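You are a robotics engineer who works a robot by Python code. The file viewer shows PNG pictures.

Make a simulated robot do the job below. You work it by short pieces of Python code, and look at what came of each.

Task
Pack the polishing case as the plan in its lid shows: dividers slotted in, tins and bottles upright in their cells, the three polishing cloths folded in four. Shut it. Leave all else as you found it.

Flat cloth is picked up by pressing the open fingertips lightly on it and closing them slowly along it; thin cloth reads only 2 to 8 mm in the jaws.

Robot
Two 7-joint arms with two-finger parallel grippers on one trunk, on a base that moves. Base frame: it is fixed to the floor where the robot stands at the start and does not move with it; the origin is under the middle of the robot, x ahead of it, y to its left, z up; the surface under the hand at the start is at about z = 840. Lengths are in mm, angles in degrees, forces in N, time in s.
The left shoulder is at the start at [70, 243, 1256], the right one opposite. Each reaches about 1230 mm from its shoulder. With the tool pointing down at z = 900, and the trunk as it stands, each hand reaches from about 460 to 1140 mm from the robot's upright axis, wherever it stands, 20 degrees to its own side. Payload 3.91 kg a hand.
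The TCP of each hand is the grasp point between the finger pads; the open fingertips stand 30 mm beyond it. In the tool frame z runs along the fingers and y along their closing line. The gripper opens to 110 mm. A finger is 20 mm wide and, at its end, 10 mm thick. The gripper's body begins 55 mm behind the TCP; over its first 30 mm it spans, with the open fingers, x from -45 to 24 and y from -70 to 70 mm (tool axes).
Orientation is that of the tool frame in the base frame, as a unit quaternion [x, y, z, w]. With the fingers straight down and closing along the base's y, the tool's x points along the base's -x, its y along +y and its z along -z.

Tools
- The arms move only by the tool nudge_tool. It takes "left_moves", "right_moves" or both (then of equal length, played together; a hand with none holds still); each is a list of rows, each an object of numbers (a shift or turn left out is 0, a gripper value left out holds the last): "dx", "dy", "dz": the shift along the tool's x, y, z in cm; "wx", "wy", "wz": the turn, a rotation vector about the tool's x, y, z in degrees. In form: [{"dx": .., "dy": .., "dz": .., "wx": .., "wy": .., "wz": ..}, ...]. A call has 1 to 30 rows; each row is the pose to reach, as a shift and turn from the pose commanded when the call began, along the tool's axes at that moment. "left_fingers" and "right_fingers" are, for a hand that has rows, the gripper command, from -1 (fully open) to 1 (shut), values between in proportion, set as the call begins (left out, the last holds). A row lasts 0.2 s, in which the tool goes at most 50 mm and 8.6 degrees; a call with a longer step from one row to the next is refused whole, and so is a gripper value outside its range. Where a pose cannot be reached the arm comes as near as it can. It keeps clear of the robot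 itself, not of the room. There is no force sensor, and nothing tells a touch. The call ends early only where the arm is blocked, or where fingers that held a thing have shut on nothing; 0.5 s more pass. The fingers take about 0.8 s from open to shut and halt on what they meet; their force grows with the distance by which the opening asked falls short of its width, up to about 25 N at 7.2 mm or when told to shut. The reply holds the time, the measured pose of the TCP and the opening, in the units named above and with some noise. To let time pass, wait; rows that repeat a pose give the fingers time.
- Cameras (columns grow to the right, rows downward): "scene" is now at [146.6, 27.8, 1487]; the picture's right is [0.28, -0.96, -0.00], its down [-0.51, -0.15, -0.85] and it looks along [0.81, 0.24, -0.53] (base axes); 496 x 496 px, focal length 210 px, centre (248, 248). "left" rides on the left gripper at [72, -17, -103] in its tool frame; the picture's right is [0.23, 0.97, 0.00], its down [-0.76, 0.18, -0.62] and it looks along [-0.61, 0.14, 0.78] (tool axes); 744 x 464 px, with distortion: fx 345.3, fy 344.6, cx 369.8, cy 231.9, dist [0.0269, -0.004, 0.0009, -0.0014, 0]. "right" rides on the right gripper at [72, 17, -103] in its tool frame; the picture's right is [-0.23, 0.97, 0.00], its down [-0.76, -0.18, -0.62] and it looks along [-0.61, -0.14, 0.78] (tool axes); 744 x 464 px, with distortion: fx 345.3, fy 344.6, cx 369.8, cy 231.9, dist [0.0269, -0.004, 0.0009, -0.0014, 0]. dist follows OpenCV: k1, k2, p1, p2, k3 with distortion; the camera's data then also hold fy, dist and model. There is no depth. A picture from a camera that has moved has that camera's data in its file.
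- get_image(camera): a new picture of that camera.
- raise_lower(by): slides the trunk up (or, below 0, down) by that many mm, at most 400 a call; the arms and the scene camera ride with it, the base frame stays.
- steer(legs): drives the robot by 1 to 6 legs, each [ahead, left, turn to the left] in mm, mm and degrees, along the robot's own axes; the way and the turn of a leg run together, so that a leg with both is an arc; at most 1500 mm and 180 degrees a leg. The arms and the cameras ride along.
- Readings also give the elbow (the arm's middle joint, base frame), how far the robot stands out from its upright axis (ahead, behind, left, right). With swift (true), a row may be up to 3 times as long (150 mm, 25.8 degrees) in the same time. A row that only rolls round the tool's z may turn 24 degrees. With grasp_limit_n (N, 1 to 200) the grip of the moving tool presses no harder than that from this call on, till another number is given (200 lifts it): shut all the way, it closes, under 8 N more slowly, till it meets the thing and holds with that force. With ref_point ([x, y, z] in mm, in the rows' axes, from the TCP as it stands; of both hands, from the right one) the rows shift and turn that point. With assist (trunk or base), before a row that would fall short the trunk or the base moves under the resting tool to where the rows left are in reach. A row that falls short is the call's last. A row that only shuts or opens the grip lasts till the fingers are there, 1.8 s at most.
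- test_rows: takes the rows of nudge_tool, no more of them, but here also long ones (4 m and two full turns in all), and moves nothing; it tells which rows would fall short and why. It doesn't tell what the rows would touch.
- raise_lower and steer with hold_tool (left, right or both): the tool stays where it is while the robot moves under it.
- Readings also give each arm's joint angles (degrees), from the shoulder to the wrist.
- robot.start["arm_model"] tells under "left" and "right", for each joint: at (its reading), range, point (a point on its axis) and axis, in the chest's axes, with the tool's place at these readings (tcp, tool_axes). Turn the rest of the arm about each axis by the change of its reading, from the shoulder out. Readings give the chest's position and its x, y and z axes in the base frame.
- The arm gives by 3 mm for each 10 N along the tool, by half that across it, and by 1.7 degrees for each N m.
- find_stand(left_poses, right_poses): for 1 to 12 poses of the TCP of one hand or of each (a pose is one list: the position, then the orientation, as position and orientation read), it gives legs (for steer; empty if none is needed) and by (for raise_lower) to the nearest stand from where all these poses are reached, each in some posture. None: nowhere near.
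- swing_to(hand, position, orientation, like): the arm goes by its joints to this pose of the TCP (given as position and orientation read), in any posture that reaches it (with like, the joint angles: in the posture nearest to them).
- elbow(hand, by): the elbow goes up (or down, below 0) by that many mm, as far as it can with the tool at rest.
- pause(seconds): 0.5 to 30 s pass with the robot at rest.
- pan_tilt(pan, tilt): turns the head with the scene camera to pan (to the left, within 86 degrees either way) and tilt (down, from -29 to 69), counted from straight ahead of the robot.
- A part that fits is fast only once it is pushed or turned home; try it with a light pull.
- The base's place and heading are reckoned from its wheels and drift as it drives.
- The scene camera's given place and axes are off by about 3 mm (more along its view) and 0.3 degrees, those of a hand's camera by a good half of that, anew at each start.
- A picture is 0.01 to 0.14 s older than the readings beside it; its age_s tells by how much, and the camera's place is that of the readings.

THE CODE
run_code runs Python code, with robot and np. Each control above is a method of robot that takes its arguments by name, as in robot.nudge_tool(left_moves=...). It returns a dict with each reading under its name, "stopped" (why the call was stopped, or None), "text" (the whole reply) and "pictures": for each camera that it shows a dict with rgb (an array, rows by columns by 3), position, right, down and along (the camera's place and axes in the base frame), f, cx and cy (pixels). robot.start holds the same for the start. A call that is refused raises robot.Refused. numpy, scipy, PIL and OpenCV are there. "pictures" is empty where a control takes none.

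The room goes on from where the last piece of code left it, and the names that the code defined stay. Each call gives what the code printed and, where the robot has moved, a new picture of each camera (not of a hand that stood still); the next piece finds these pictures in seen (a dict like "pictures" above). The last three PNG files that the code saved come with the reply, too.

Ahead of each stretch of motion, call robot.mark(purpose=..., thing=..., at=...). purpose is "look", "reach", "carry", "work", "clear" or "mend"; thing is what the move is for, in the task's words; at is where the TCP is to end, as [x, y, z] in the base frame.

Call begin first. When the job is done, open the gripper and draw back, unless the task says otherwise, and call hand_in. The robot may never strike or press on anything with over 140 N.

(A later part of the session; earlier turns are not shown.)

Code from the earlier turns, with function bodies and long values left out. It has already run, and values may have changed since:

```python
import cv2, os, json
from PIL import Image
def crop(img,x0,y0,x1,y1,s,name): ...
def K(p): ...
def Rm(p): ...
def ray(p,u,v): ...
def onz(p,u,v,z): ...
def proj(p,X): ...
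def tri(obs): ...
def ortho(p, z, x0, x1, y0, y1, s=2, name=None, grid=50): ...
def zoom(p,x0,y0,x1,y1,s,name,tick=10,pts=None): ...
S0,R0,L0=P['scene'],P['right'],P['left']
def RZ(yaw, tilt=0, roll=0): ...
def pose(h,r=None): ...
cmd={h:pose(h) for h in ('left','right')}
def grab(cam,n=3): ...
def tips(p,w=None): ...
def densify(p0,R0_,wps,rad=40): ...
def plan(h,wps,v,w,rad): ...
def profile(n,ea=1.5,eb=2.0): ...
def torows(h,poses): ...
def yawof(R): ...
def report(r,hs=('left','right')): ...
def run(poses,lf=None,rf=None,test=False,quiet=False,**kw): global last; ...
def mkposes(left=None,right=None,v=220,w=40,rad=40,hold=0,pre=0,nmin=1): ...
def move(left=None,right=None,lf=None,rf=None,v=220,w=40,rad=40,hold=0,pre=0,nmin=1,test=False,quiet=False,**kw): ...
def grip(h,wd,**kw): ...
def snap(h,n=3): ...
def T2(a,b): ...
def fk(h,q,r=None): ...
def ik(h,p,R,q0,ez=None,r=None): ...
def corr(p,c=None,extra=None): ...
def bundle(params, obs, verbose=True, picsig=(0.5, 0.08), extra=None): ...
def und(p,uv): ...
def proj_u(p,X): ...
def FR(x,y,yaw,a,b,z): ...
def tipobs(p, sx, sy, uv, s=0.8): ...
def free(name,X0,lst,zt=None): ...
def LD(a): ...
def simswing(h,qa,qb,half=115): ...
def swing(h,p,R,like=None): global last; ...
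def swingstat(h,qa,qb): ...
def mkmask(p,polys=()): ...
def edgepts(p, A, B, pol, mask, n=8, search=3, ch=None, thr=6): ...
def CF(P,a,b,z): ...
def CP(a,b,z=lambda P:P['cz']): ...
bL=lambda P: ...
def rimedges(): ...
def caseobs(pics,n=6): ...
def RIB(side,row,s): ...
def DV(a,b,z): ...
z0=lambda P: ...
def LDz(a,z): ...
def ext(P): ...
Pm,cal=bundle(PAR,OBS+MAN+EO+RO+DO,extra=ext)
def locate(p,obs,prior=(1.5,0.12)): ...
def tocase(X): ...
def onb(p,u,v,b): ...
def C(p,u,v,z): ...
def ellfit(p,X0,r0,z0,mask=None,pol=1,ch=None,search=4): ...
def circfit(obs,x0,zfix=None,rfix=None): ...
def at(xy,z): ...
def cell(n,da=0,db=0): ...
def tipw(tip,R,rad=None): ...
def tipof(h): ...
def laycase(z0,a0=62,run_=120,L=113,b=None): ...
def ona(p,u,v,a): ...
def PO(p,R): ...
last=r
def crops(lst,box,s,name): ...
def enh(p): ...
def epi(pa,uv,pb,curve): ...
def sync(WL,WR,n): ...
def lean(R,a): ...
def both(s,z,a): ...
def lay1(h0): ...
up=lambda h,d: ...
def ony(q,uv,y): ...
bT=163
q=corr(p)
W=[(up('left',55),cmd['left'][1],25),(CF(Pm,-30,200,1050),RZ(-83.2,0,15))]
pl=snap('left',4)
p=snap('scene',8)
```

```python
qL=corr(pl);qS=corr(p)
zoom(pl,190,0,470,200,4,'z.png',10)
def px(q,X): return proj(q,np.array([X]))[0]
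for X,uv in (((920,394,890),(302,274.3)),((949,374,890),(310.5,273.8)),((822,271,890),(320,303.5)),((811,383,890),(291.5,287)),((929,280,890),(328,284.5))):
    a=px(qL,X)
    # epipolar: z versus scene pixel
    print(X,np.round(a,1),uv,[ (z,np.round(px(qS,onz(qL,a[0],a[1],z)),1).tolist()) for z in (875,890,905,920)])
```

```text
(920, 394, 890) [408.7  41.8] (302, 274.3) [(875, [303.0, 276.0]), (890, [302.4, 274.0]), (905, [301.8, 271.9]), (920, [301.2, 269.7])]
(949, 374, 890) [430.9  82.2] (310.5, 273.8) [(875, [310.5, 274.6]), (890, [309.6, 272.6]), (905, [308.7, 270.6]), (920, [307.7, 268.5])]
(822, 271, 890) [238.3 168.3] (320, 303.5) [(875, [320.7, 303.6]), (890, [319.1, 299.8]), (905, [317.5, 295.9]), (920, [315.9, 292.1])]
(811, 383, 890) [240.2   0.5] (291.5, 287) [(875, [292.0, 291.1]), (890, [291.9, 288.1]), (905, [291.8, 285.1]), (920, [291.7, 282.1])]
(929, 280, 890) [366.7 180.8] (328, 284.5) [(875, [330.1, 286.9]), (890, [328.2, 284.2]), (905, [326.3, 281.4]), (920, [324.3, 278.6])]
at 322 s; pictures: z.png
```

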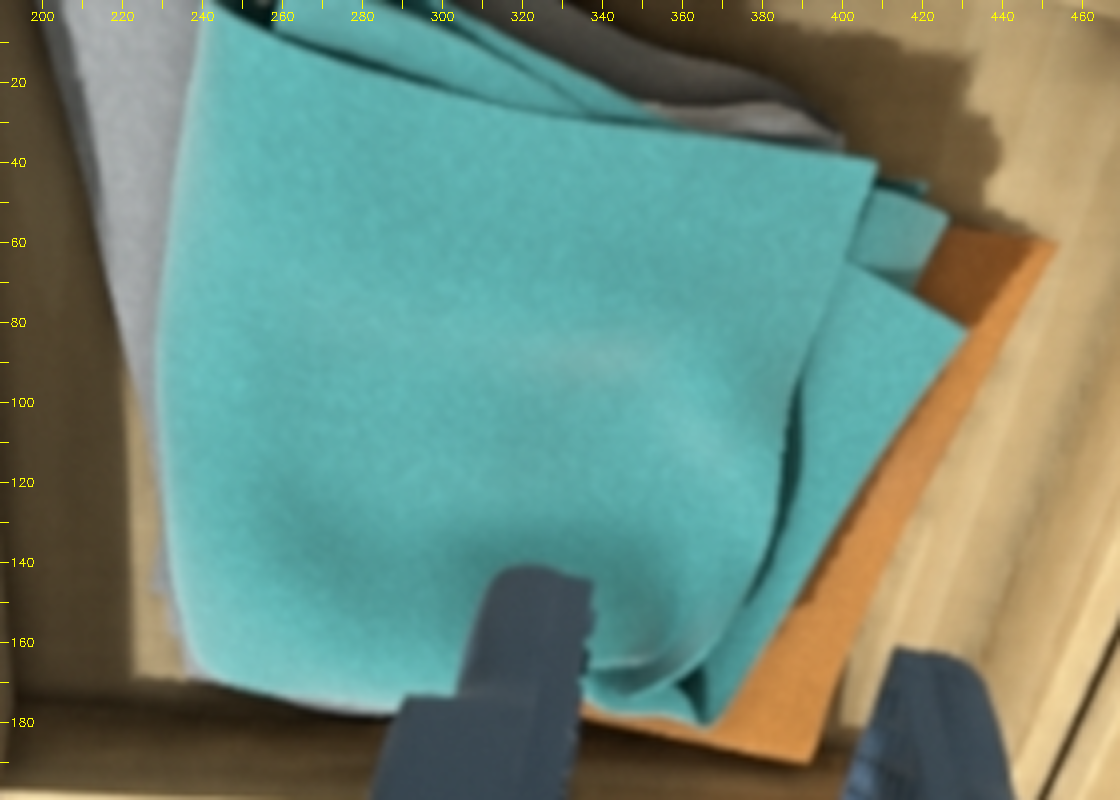

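```python
HA,HZ=127.5,884.5
def bar(th,r_=280,n_=25):
    t=np.radians(th); return np.array([HA-r_*np.cos(t)+n_*np.sin(t), HZ+r_*np.sin(t)+n_*np.cos(t)])
def hpose(az,rho,past=10,b=91.5,off=0):
    R=RZ(-83.2,0,rho)
    X=CF(Pm,az[0],b,az[1])
    return (X+R.apply([0,off,past-30.]),R)
pre=hpose(bar(100),38,-65)
W=[(CF(Pm,30,150,1170),RZ(-83.2,0,30),80),pre,hpose(bar(100),38)]+[hpose(bar(th),38+(100-th)*0.24) for th in range(90,-1,-10)]
move(left=W,v=150,test=True)
zoom(p,335,200,385,230,20,'z3.png',5,pts=np.array([CF(Pm,*(bar(100)[0],b_,bar(100)[1])) for b_ in (44,91.5,139)]))
```

```text
29 rows: every row is in reach
at 322 s; pictures: scene, z3.png
```

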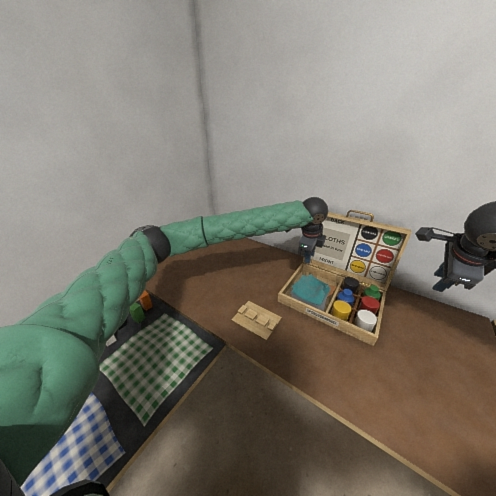

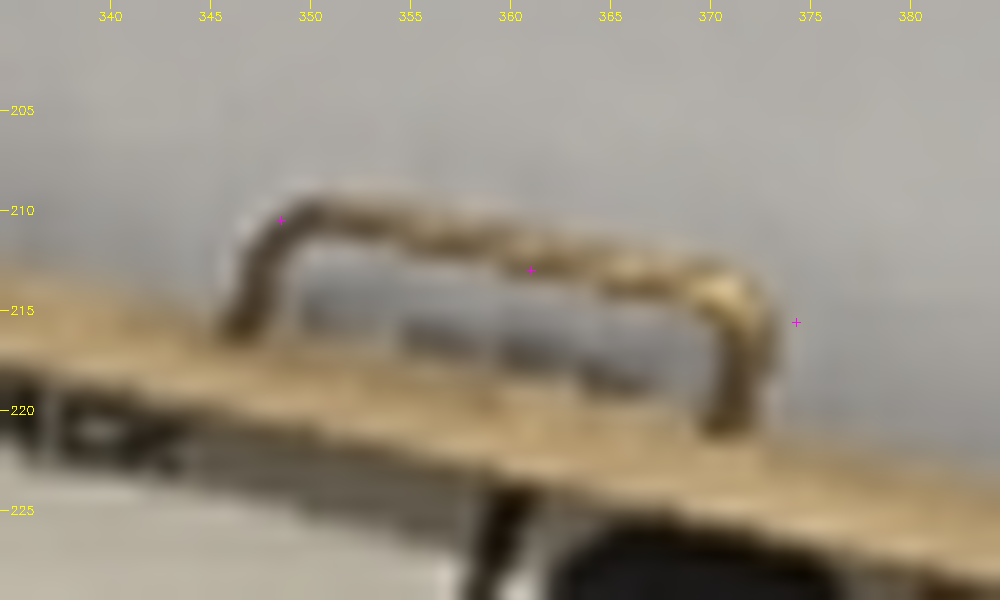

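```python
pre=hpose(bar(100),38,-55)
robot.mark(purpose="reach",thing="lid handle of the polishing case",at=[float(x) for x in hpose(bar(100),38)[0]])
r=move(left=[(CF(Pm,40,140,1190),RZ(-83.2,0,30),80),pre],v=180)
pl=snap('left',4);qL=corr(pl)
pts=np.array([CF(Pm,bar(100)[0],b_,bar(100)[1]) for b_ in (47,70,91.5,113,136)]+[CF(Pm,bar(100,253,n_)[0],b_,bar(100,253,n_)[1]) for b_ in (47,91.5,136) for n_ in (0,25,48)])
zoom(qL,200,0,600,330,3,'z.png',20,pts=pts)
```

```text
left [1051.8  268.2 1221.4] err [ 0.4 -1.5 -1.5] rot [0.29 0.07 0.07] yaw -83.35 w 29.9 J [89.5, 8.0, -74.7, 72.5, 57.3, -77.1, -44.5] elb [522.0, 529.0, 1261.0]
t 325.0 stopped None chest [98.2, 19.1, 1255.4]
at 325 s; pictures: scene, left, z.png
```

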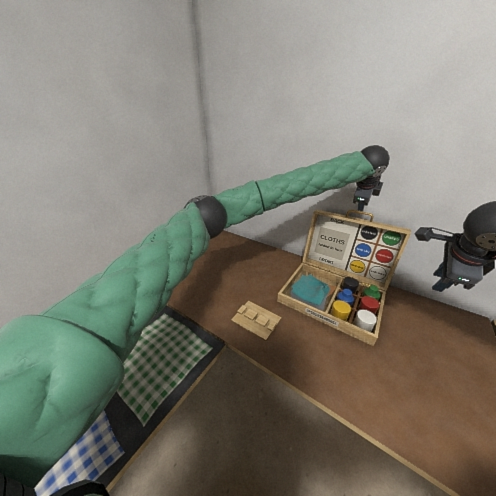

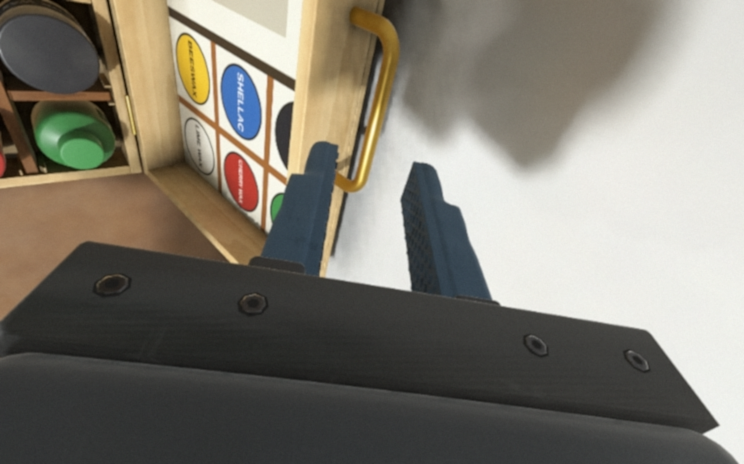

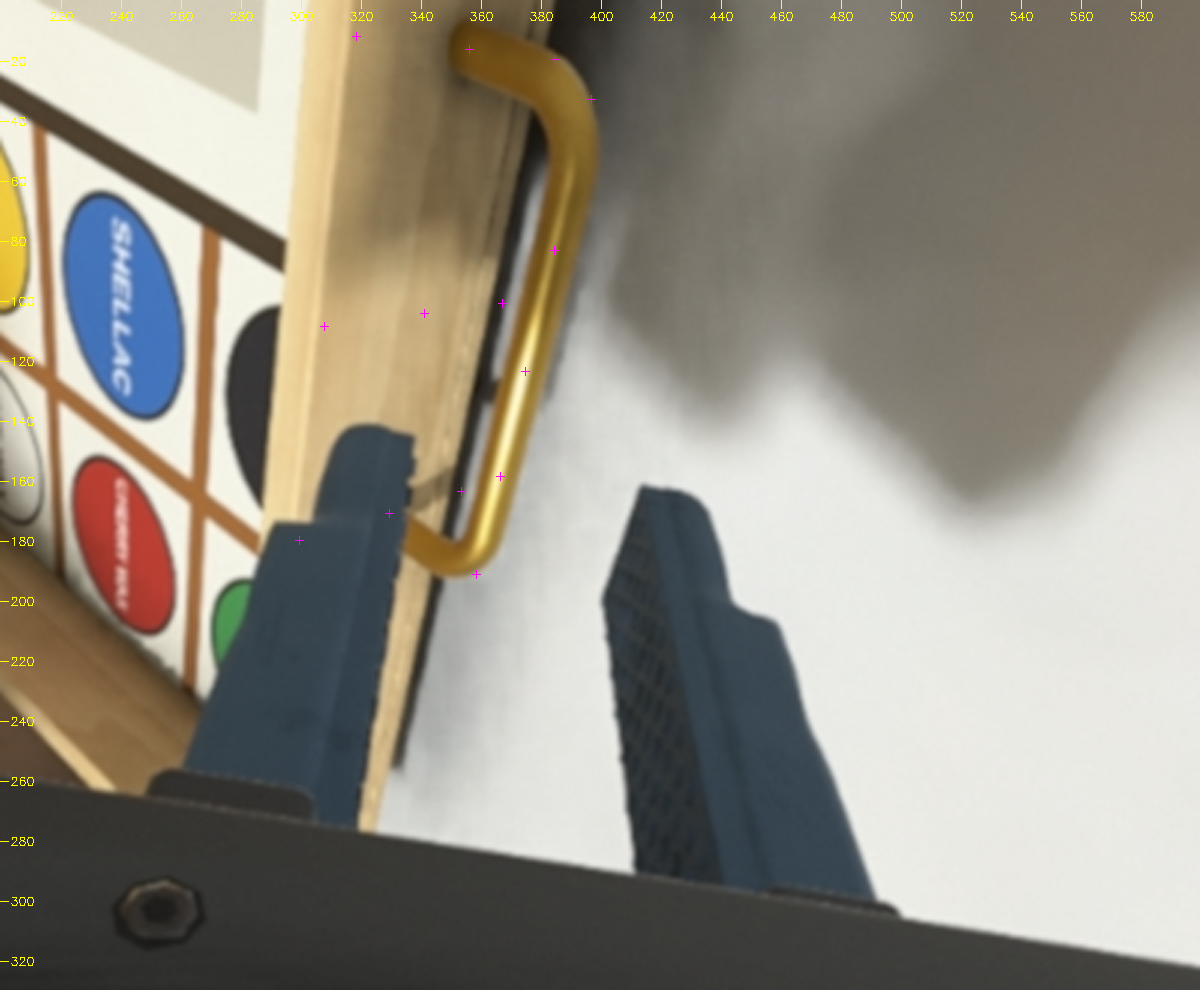

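```python
from scipy.optimize import least_squares
def linefit(obs,x0):
    def res(x):
        o=[]
        for q_,u,v in obs:
            P2=proj(q_,np.array([CF(Pm,x[0],b_,x[1]) for b_ in np.linspace(-100,280,200)]))
            i=np.argmin(np.linalg.norm(P2-[u,v],axis=1));i=min(i,198);d=P2[i+1]-P2[i];d/=np.linalg.norm(d)
            e=np.array([u,v])-P2[i];o.append(d[0]*e[1]-d[1]*e[0])
        return o
    s=least_squares(res,x0);return s.x.round(1),np.round(s.fun,1)
print(linefit([(qL,386,68),(qL,375.5,116),(qL,364,161),(qS,355,211.2),(qS,360,212.2),(qS,367,213.5)],[200,1156]))
# top outer rim edge of the lid
print(linefit([(qL,313,20),(qL,305.5,88),(qL,297,165),(qS,345,217.3),(qS,380,224.2)],[171,1132]))
print('left post foot',ona(qL,356,14,196),'right corner',ona(qL,355,187,200),'left corner',ona(qL,390,35,200))
print(bar(100),bar(100,253,0))
```

```text
(array([ 199.8, 1155.7]), array([-0.4,  0.6, -0.2, -0. , -0. ,  0. ]))
(array([ 167.8, 1135.6]), array([ 0.4, -0.1, -0.4, -0.3,  0.3]))
left post foot [ 196.   136.8 1129.1] right corner [ 200.    48.2 1152.9] left corner [ 200.   134.1 1152.7]
[ 200.74168357 1155.9049664 ] [ 171.43298895 1133.65636151]
at 325 s; pictures: none, as the robot has not moved
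```

```python
def barp(phi,rho_=280.6):
    t=np.radians(phi); return np.array([HA-rho_*np.cos(t),HZ+rho_*np.sin(t)])
print(barp(104.9))
g=hpose(barp(104.9),38,11.5)
g=(g[0]+[0,0,1.0],g[1])
r=move(left=[g],v=90,lf=20)
pl=snap('left',3);zoom(pl,200,0,600,330,3,'z.png',20)
```

```text
[ 199.65146176 1155.66512786]
left [1090.8  273.4 1170.4] err [-0.2 -1.  -0.8] rot [0.28 0.22 0.08] yaw -83.36 w 19.8 J [87.5, 5.1, -76.4, 65.2, 56.2, -72.1, -47.3] elb [535.0, 504.0, 1240.0]
t 326.7 stopped None chest [98.5, 19.0, 1254.8]
at 327 s; pictures: scene, left, z.png
```

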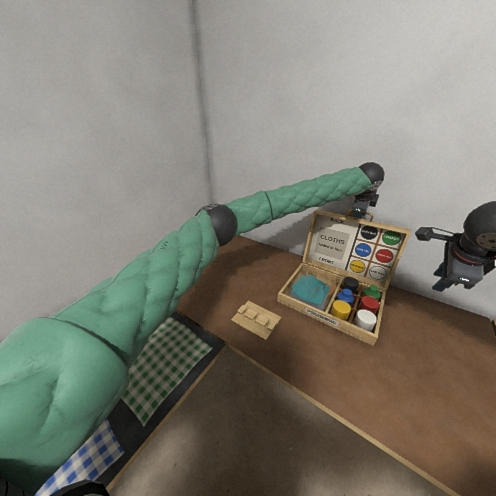

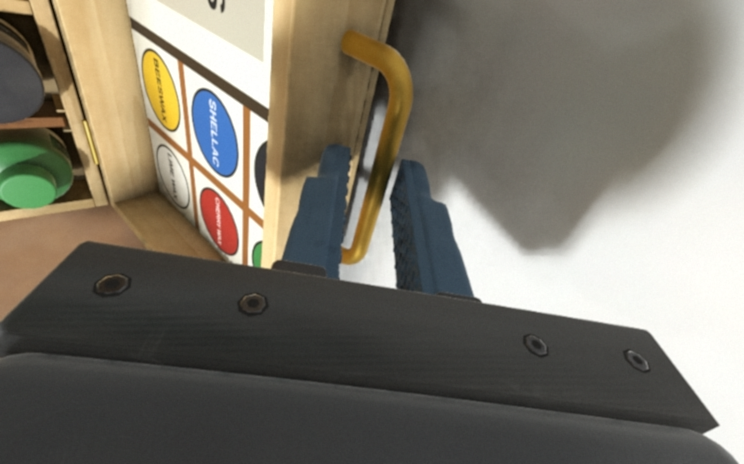

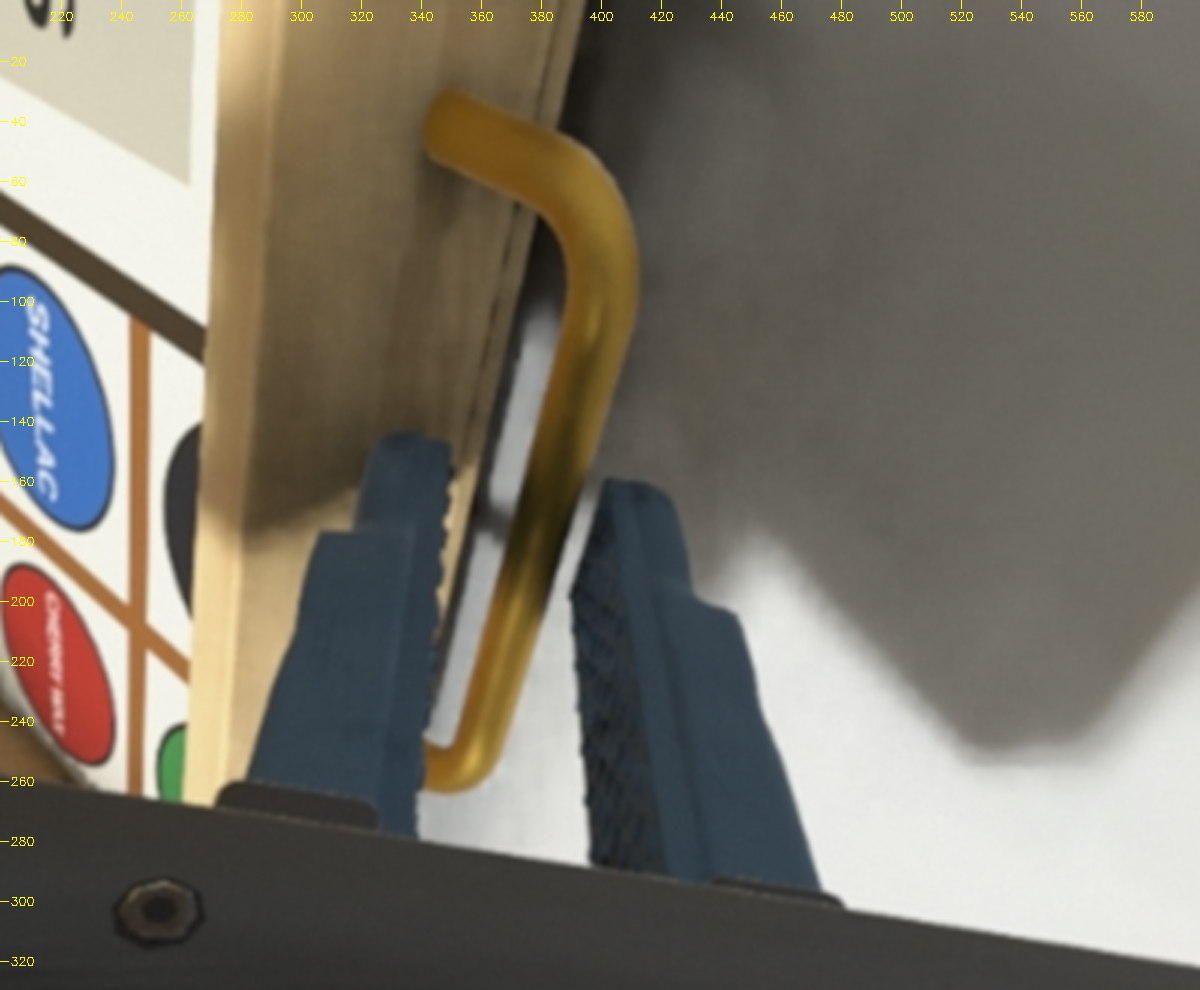

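```python
qL2=corr(pl)
x,e=linefit([(qL,386,68),(qL,375.5,116),(qL,364,161),(qL2,396.5,120),(qL2,383,170),(qL2,368,225),(qS,355,211.2),(qS,360,212.2),(qS,367,213.5)],[200,1156]);print(x,e)
P,R=pose('left');print(R.inv().apply(CF(Pm,x[0],91.5,x[1])-P))
print(tri([(qL,356,14),(qL2,348,42)]),tri([(qL,354,186.5),(qL2,352,256)]))
for X in (tri([(qL,356,14),(qL2,348,42)])[0],tri([(qL,354,186.5),(qL2,352,256)])[0]): print(tocase(X), R.inv().apply(X-P))
```

```text
[ 193. 1164.] [-1.8 -0.8 -1.4  0.7  1.1  1.4 -1.4 -1.4 -1.4]
[0.92210392 0.07820255 8.16803186]
(array([1083.9,  321. , 1140.8]), [array([-0.6, -0.3]), array([0.9, 0.4])]) (array([1108.8,  232.4, 1151.8]), [array([1., 0.]), array([-1.4, -0. ])])
[ 186.71130512  138.61870888 1140.8       ] [ 47.92657991 -19.21200955  22.87950233]
[ 200.95540112   47.69524805 1151.8       ] [-42.95802702  -1.02455557  22.4614826 ]
at 327 s; pictures: none, as the robot has not moved
```

```python
def hmodel(a,z,half=44.5,bc=91.5,th=99.7,so=27,rc=9):
    er=np.array([-np.cos(np.radians(th)),np.sin(np.radians(th))]);B=np.array([a,z]);o=[]
    for s in (-1,1):
        for d in np.linspace(rc,so,4): o.append((*(B-er*d),bc+s*half))
        for t in np.radians([22,45,68]): o.append((*(B-er*rc*(1-np.sin(t))),bc+s*(half-rc*(1-np.cos(t)))))
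    for b_ in np.linspace(-half+rc,half-rc,7): o.append((*B,bc+b_))
    return np.array([CF(Pm,x[0],x[2],x[1]) for x in o])
ims=[]
for (a_,z_) in ((199.8,1155.7),(193,1164)):
    row=[]
    for q_ in (qL,qL2):
        zoom(q_,280,0,440,280,3,'t.png',20,pts=hmodel(a_,z_));row.append(np.array(Image.open('t.png')))
    ims+=row
Image.fromarray(np.hstack(ims)).save('z.png')
```

```text
at 327 s; pictures: t.png, z.png
```

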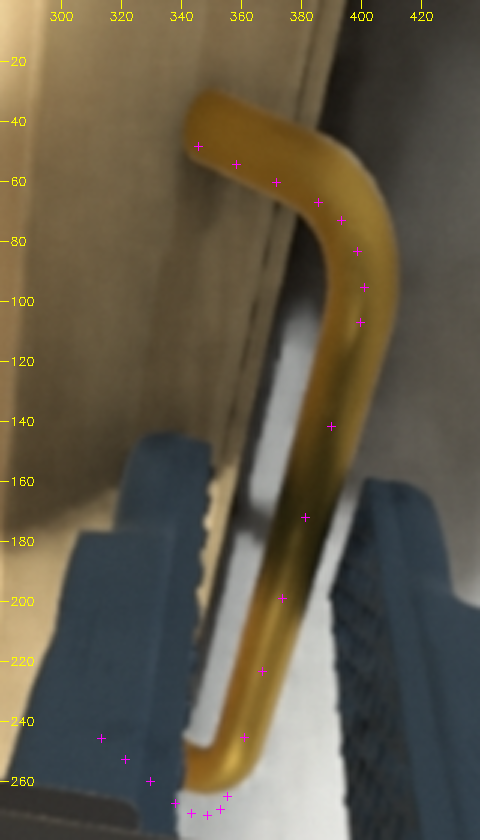

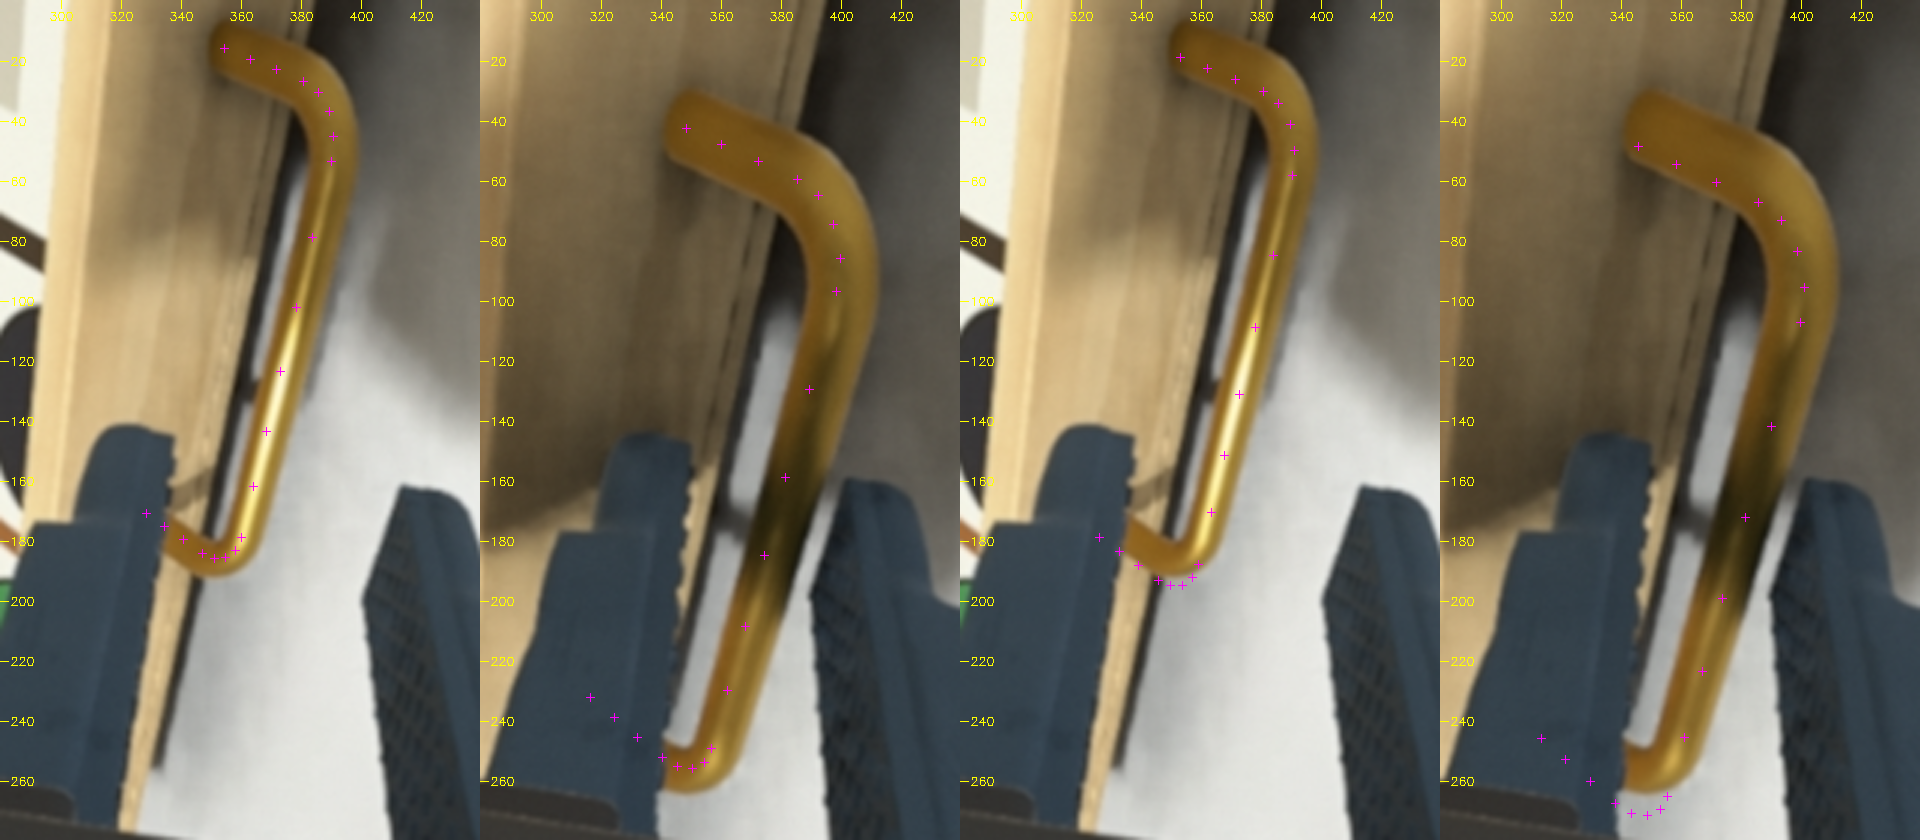

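```python
n=28
u_=np.linspace(0,1,n+1)[1:]
vv=np.minimum(np.minimum(u_/0.14,1),np.maximum((1.035-u_)/0.3,0));ss=np.cumsum(vv)/vv.sum()
rows=[cmd['left']]*2
for s_ in ss:
    g=hpose(barp(104.9+(5.0-104.9)*s_),38+24*s_,11.5)
    rows.append((g[0]+[0,0,1.0*(1-s_)],g[1]))
P_=np.array([x[0] for x in rows]);print(np.linalg.norm(np.diff(P_,axis=0),axis=1).round(1))
t_=run({'left':rows},test=True)
if 'every row is in reach' in t_['text']:
    robot.mark(purpose="work",thing="lid of the polishing case",at=[float(x) for x in rows[-1][0]])
    r=run({'left':rows},lf=12.2,grasp_limit_n=15)
pl=snap('left',3);p=snap('scene',6)
zoom(p,260,220,420,360,7,'z3.png',10)
```

```text
[ 0.   5.5 11.1 16.6 21.7 21.7 21.7 21.7 21.8 21.8 21.8 21.8 21.8 21.8 21.8 21.8 21.8 21.8 21.8 21.8 21.8 20.7 18.1 15.5 12.9 10.3  7.7  5.1  2.5]
30 rows: every row is in reach
left [736.6 231.8 917.1] err [-0.3 -0.4 -0.5] rot [ 0.31  0.13 -0.08] yaw -83.89 w 11.5 J [64.1, 29.4, -93.1, 121.8, 0.6, -76.6, -6.0] elb [349.0, 663.0, 1040.0]
t 333.2 stopped None chest [95.7, 19.7, 1254.9]
at 333 s; pictures: scene, left, z3.png
```

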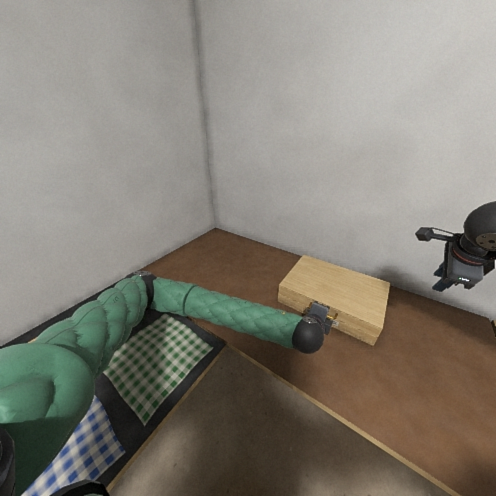

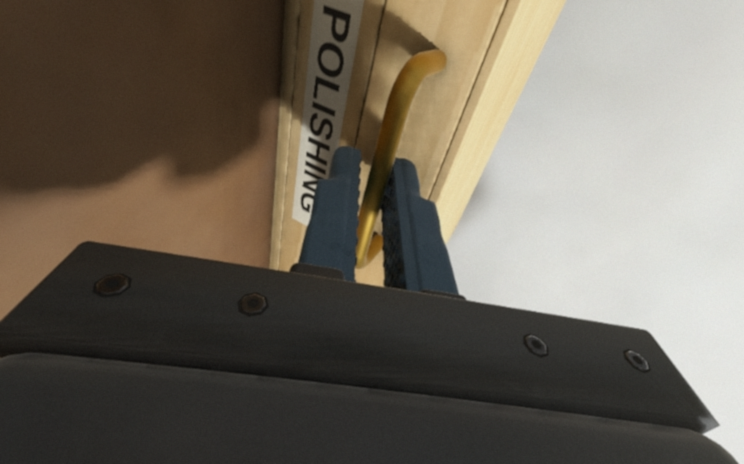

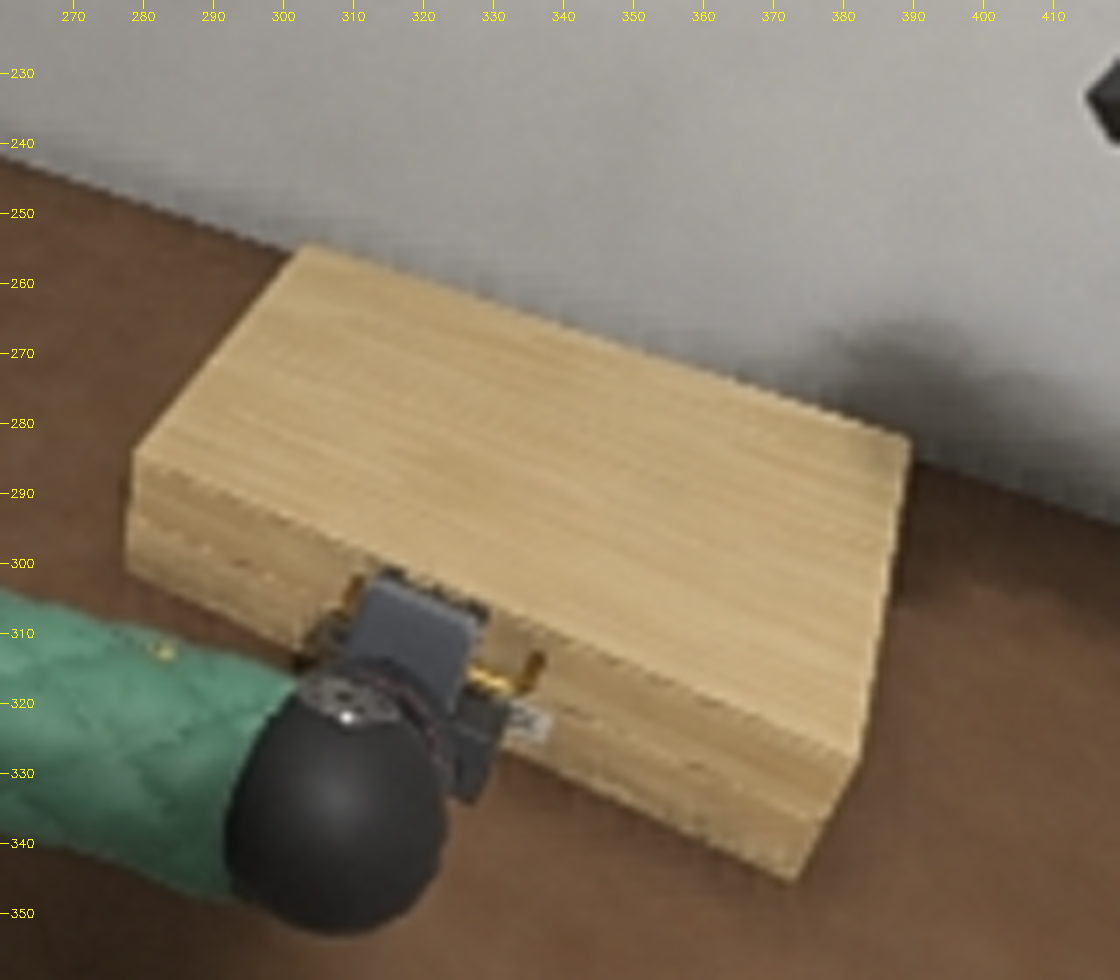

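```python
zoom(pl,260,0,480,280,4,'z.png',20)
end=(np.array([600,300,1060.]),RZ(-75,0,40))
W=[(up('left',60),cmd['left'][1],30),end]
t_=move(left=W,v=160,test=True)
if 'every row is in reach' in t_['text']:
    robot.mark(purpose="clear",thing="lid of the polishing case",at=[600,300,1060])
    r=move(left=W,v=160,lf=24,pre=1,grasp_limit_n=200)
pl=snap('left',4);p=snap('scene',8)
zoom(p,260,220,420,360,7,'z3.png',10)
Image.fromarray(np.hstack([cv2.resize(S0['rgb'],None,fx=1.8,fy=1.8,interpolation=cv2.INTER_CUBIC),cv2.resize(p['rgb'],None,fx=1.8,fy=1.8,interpolation=cv2.INTER_CUBIC)])).save('cmp.png')
```

```text
9 rows: every row is in reach
left [ 599.8  299.  1059.2] err [-0.2 -1.  -0.8] rot [ 0.23  0.08 -0.21] yaw -75.42 w 23.4 J [73.2, 39.2, -80.1, 140.0, 40.1, -96.7, -7.0] elb [303.0, 730.0, 1134.0]
t 335.8 stopped None chest [94.8, 20.6, 1255.2]
at 336 s; pictures: scene, left, z.png, z3.png, cmp.png
```

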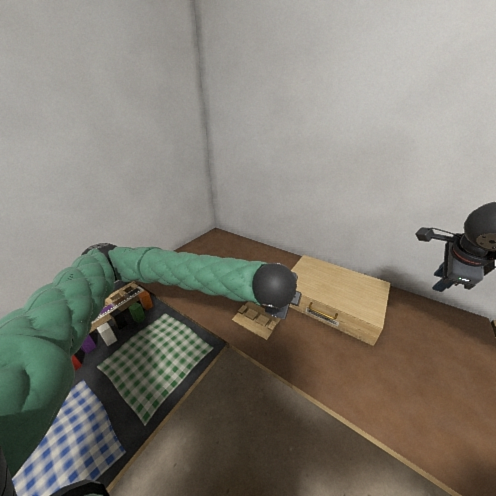

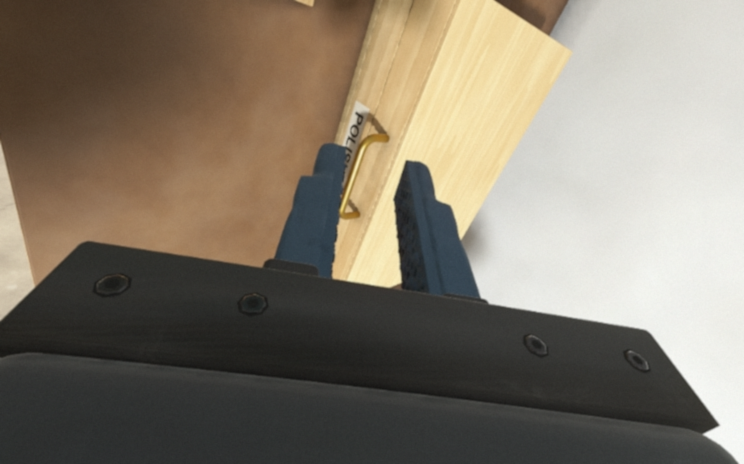

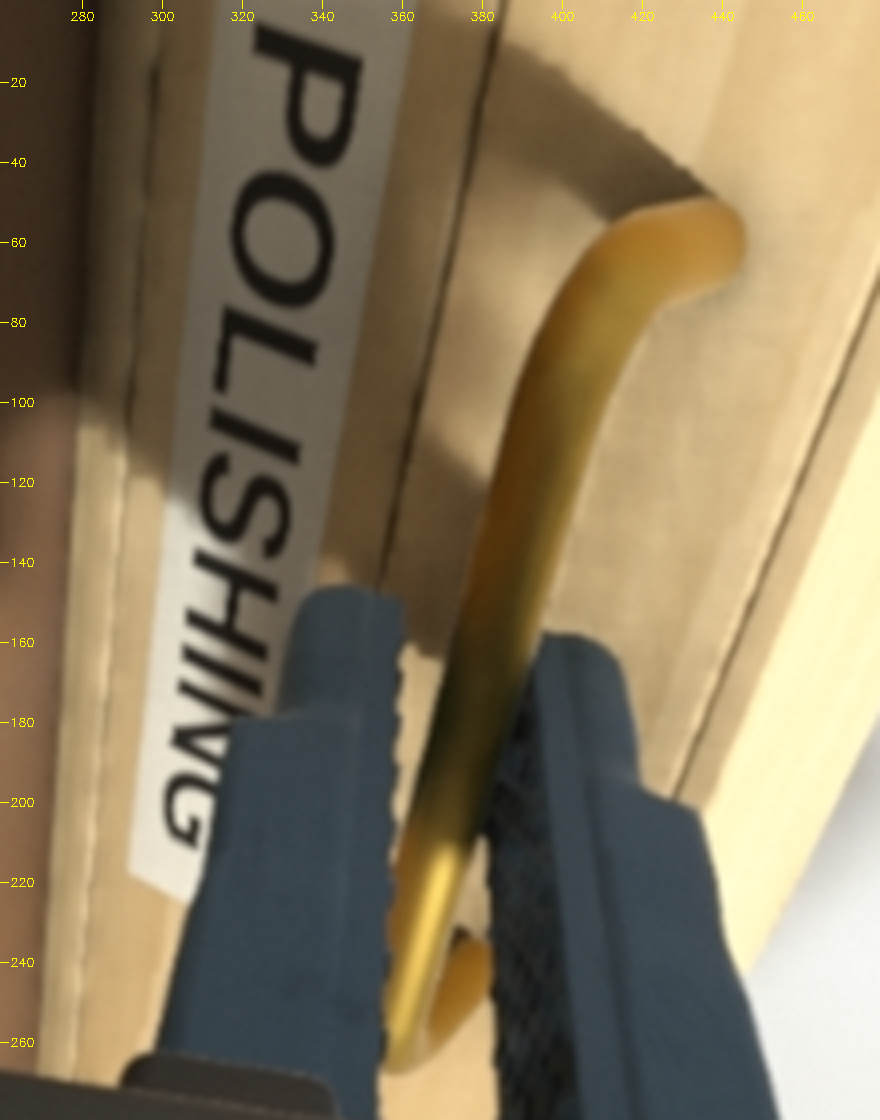

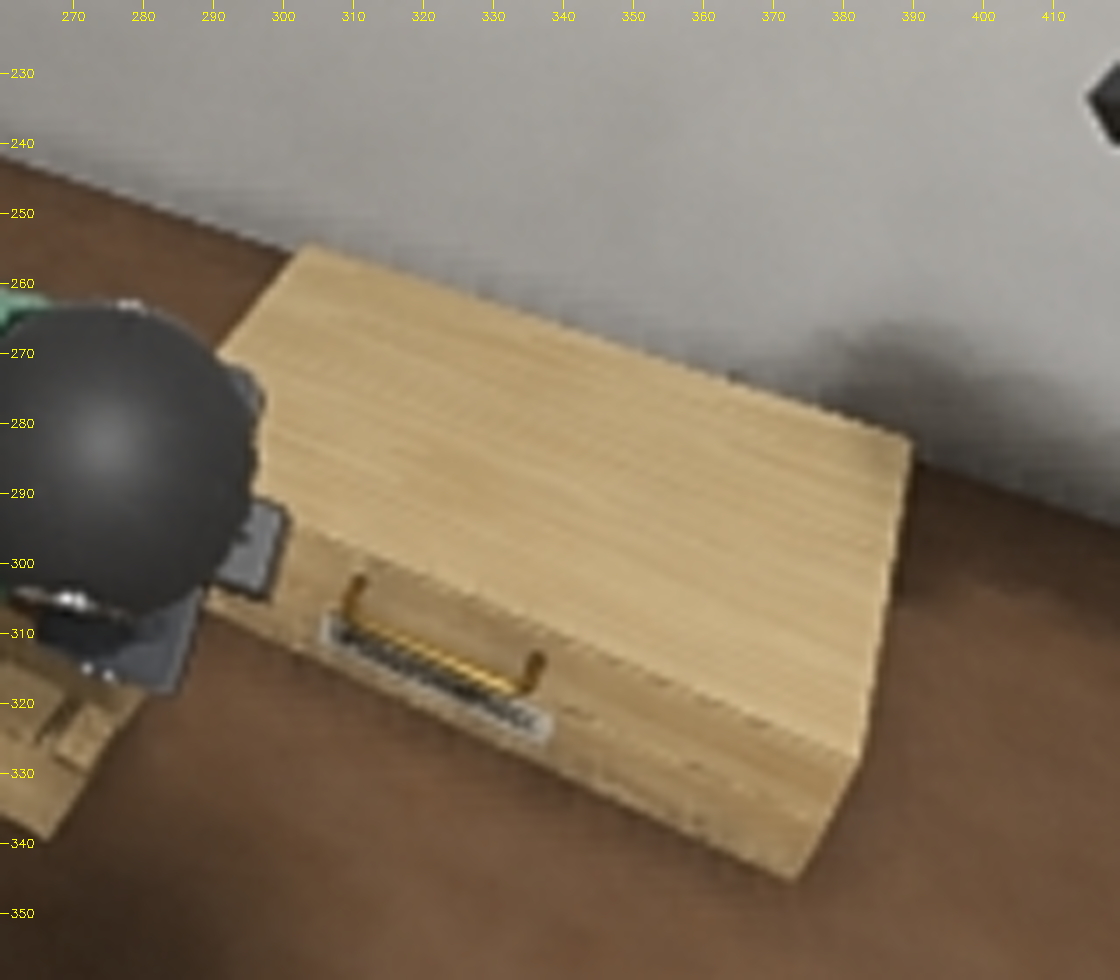

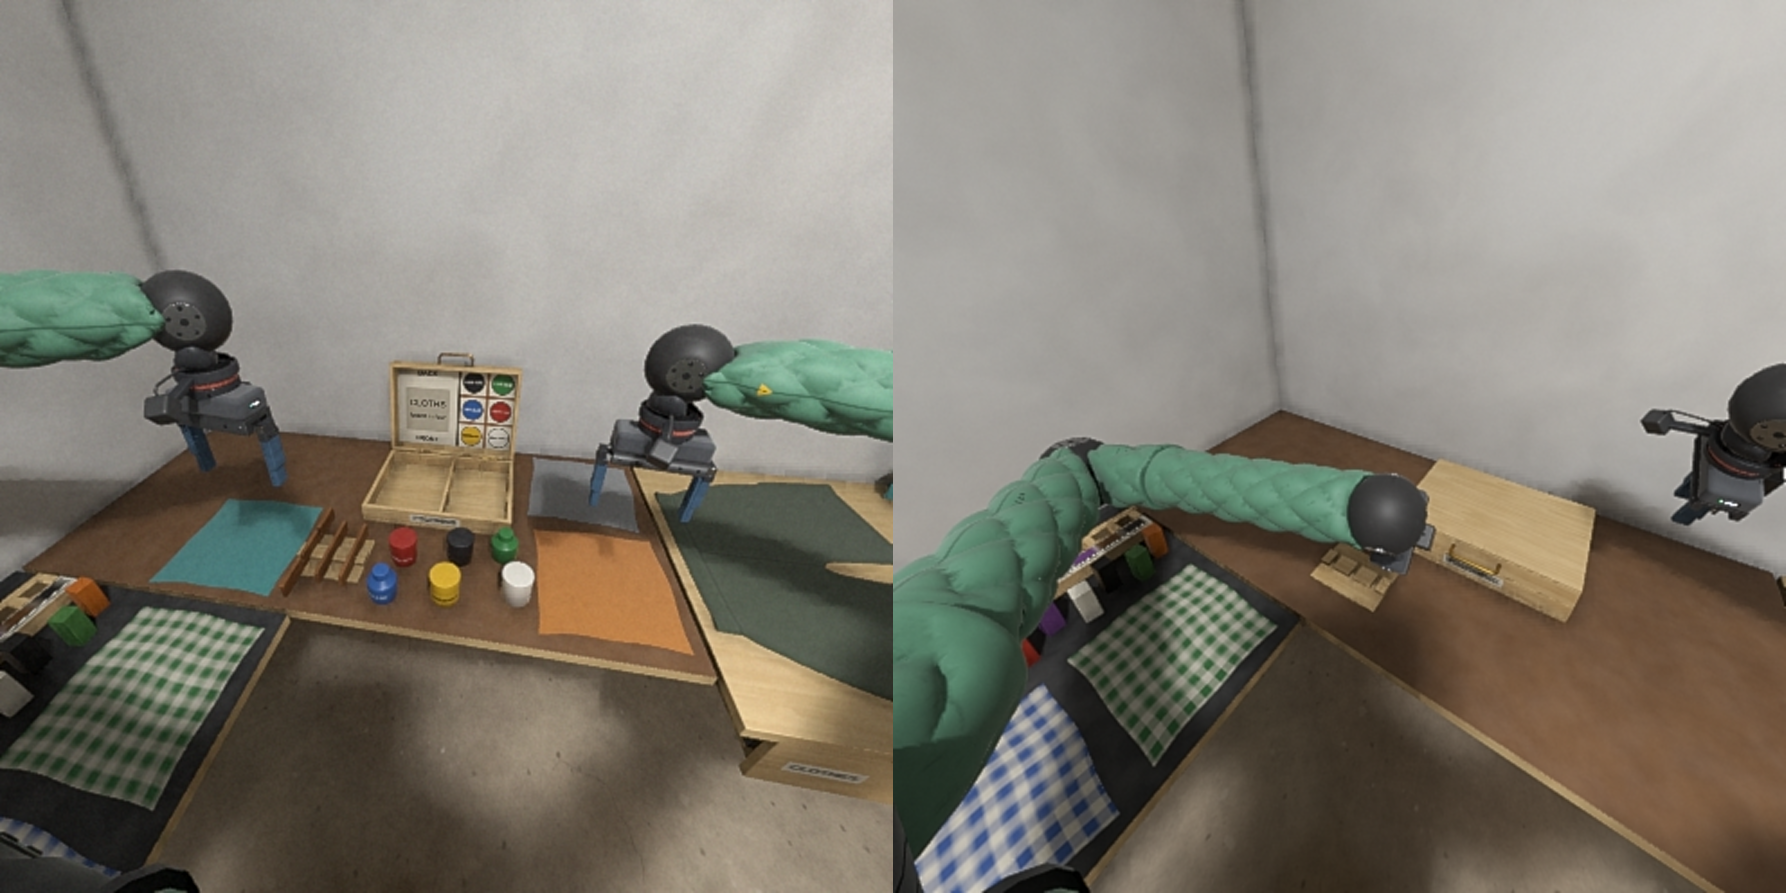

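```python
A_1=ortho(corr(S0),845,0,1100,0,1150,0.8,None,100)
A_2=ortho(corr(p),845,0,1100,0,1150,0.8,None,100)
Image.fromarray(np.hstack([A_1,A_2])).save('cmp.png')
print(last['left_gripper_width'],last['right_gripper_width'])
```

```text
Traceback (most recent call last):
  File "code135", line 1, in <module>
    A_1=ortho(corr(S0),845,0,1100,0,1150,0.8,None,100)
              ~~~~^^^^
  File "code8", line 4, in corr
    c=CAL[p['cam']] if c is None else c
          ~^^^^^^^
KeyError: 'cam'
at 336 s; pictures: none, as the robot has not moved
```

```python
S0c=dict(S0);S0c['cam']='scene'
A_1=ortho(corr(S0c),845,0,1100,0,1150,0.8,None,100)
A_2=ortho(corr(p),845,0,1100,0,1150,0.8,None,100)
Image.fromarray(np.hstack([A_1,A_2])).save('cmp.png')
print(last['left_gripper_width'],last['right_gripper_width'])
```

```text
23.4 31.7
at 336 s; pictures: cmp.png
```

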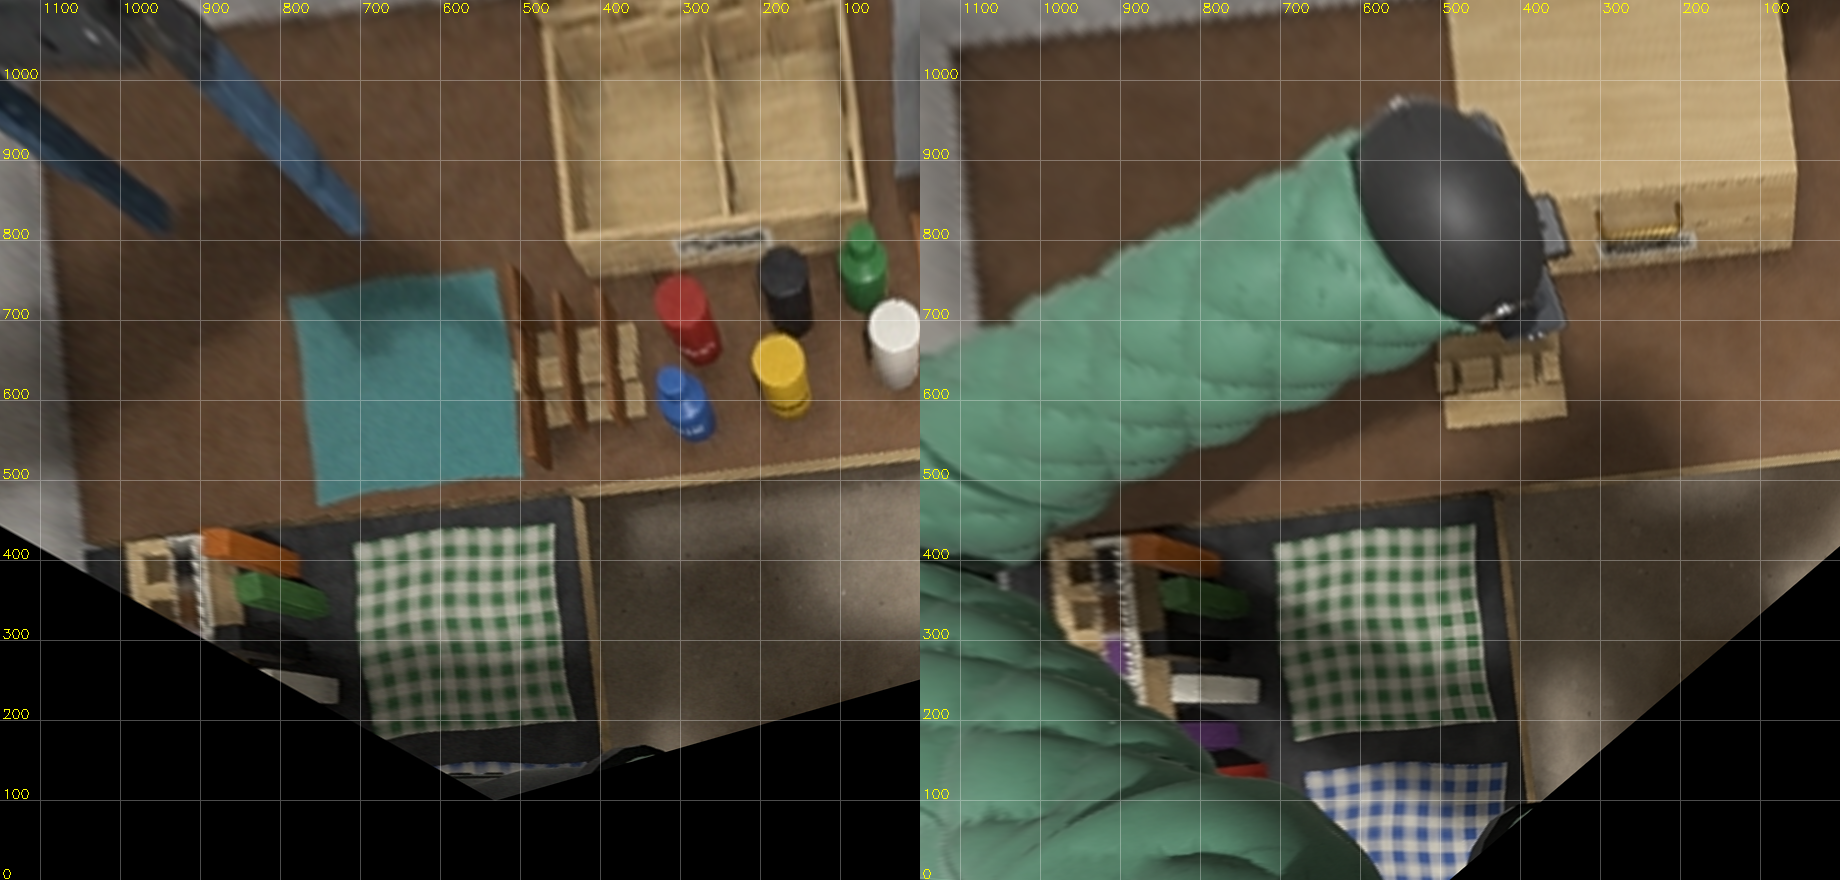

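Request:
hand_in()

```text
Handed in.
```

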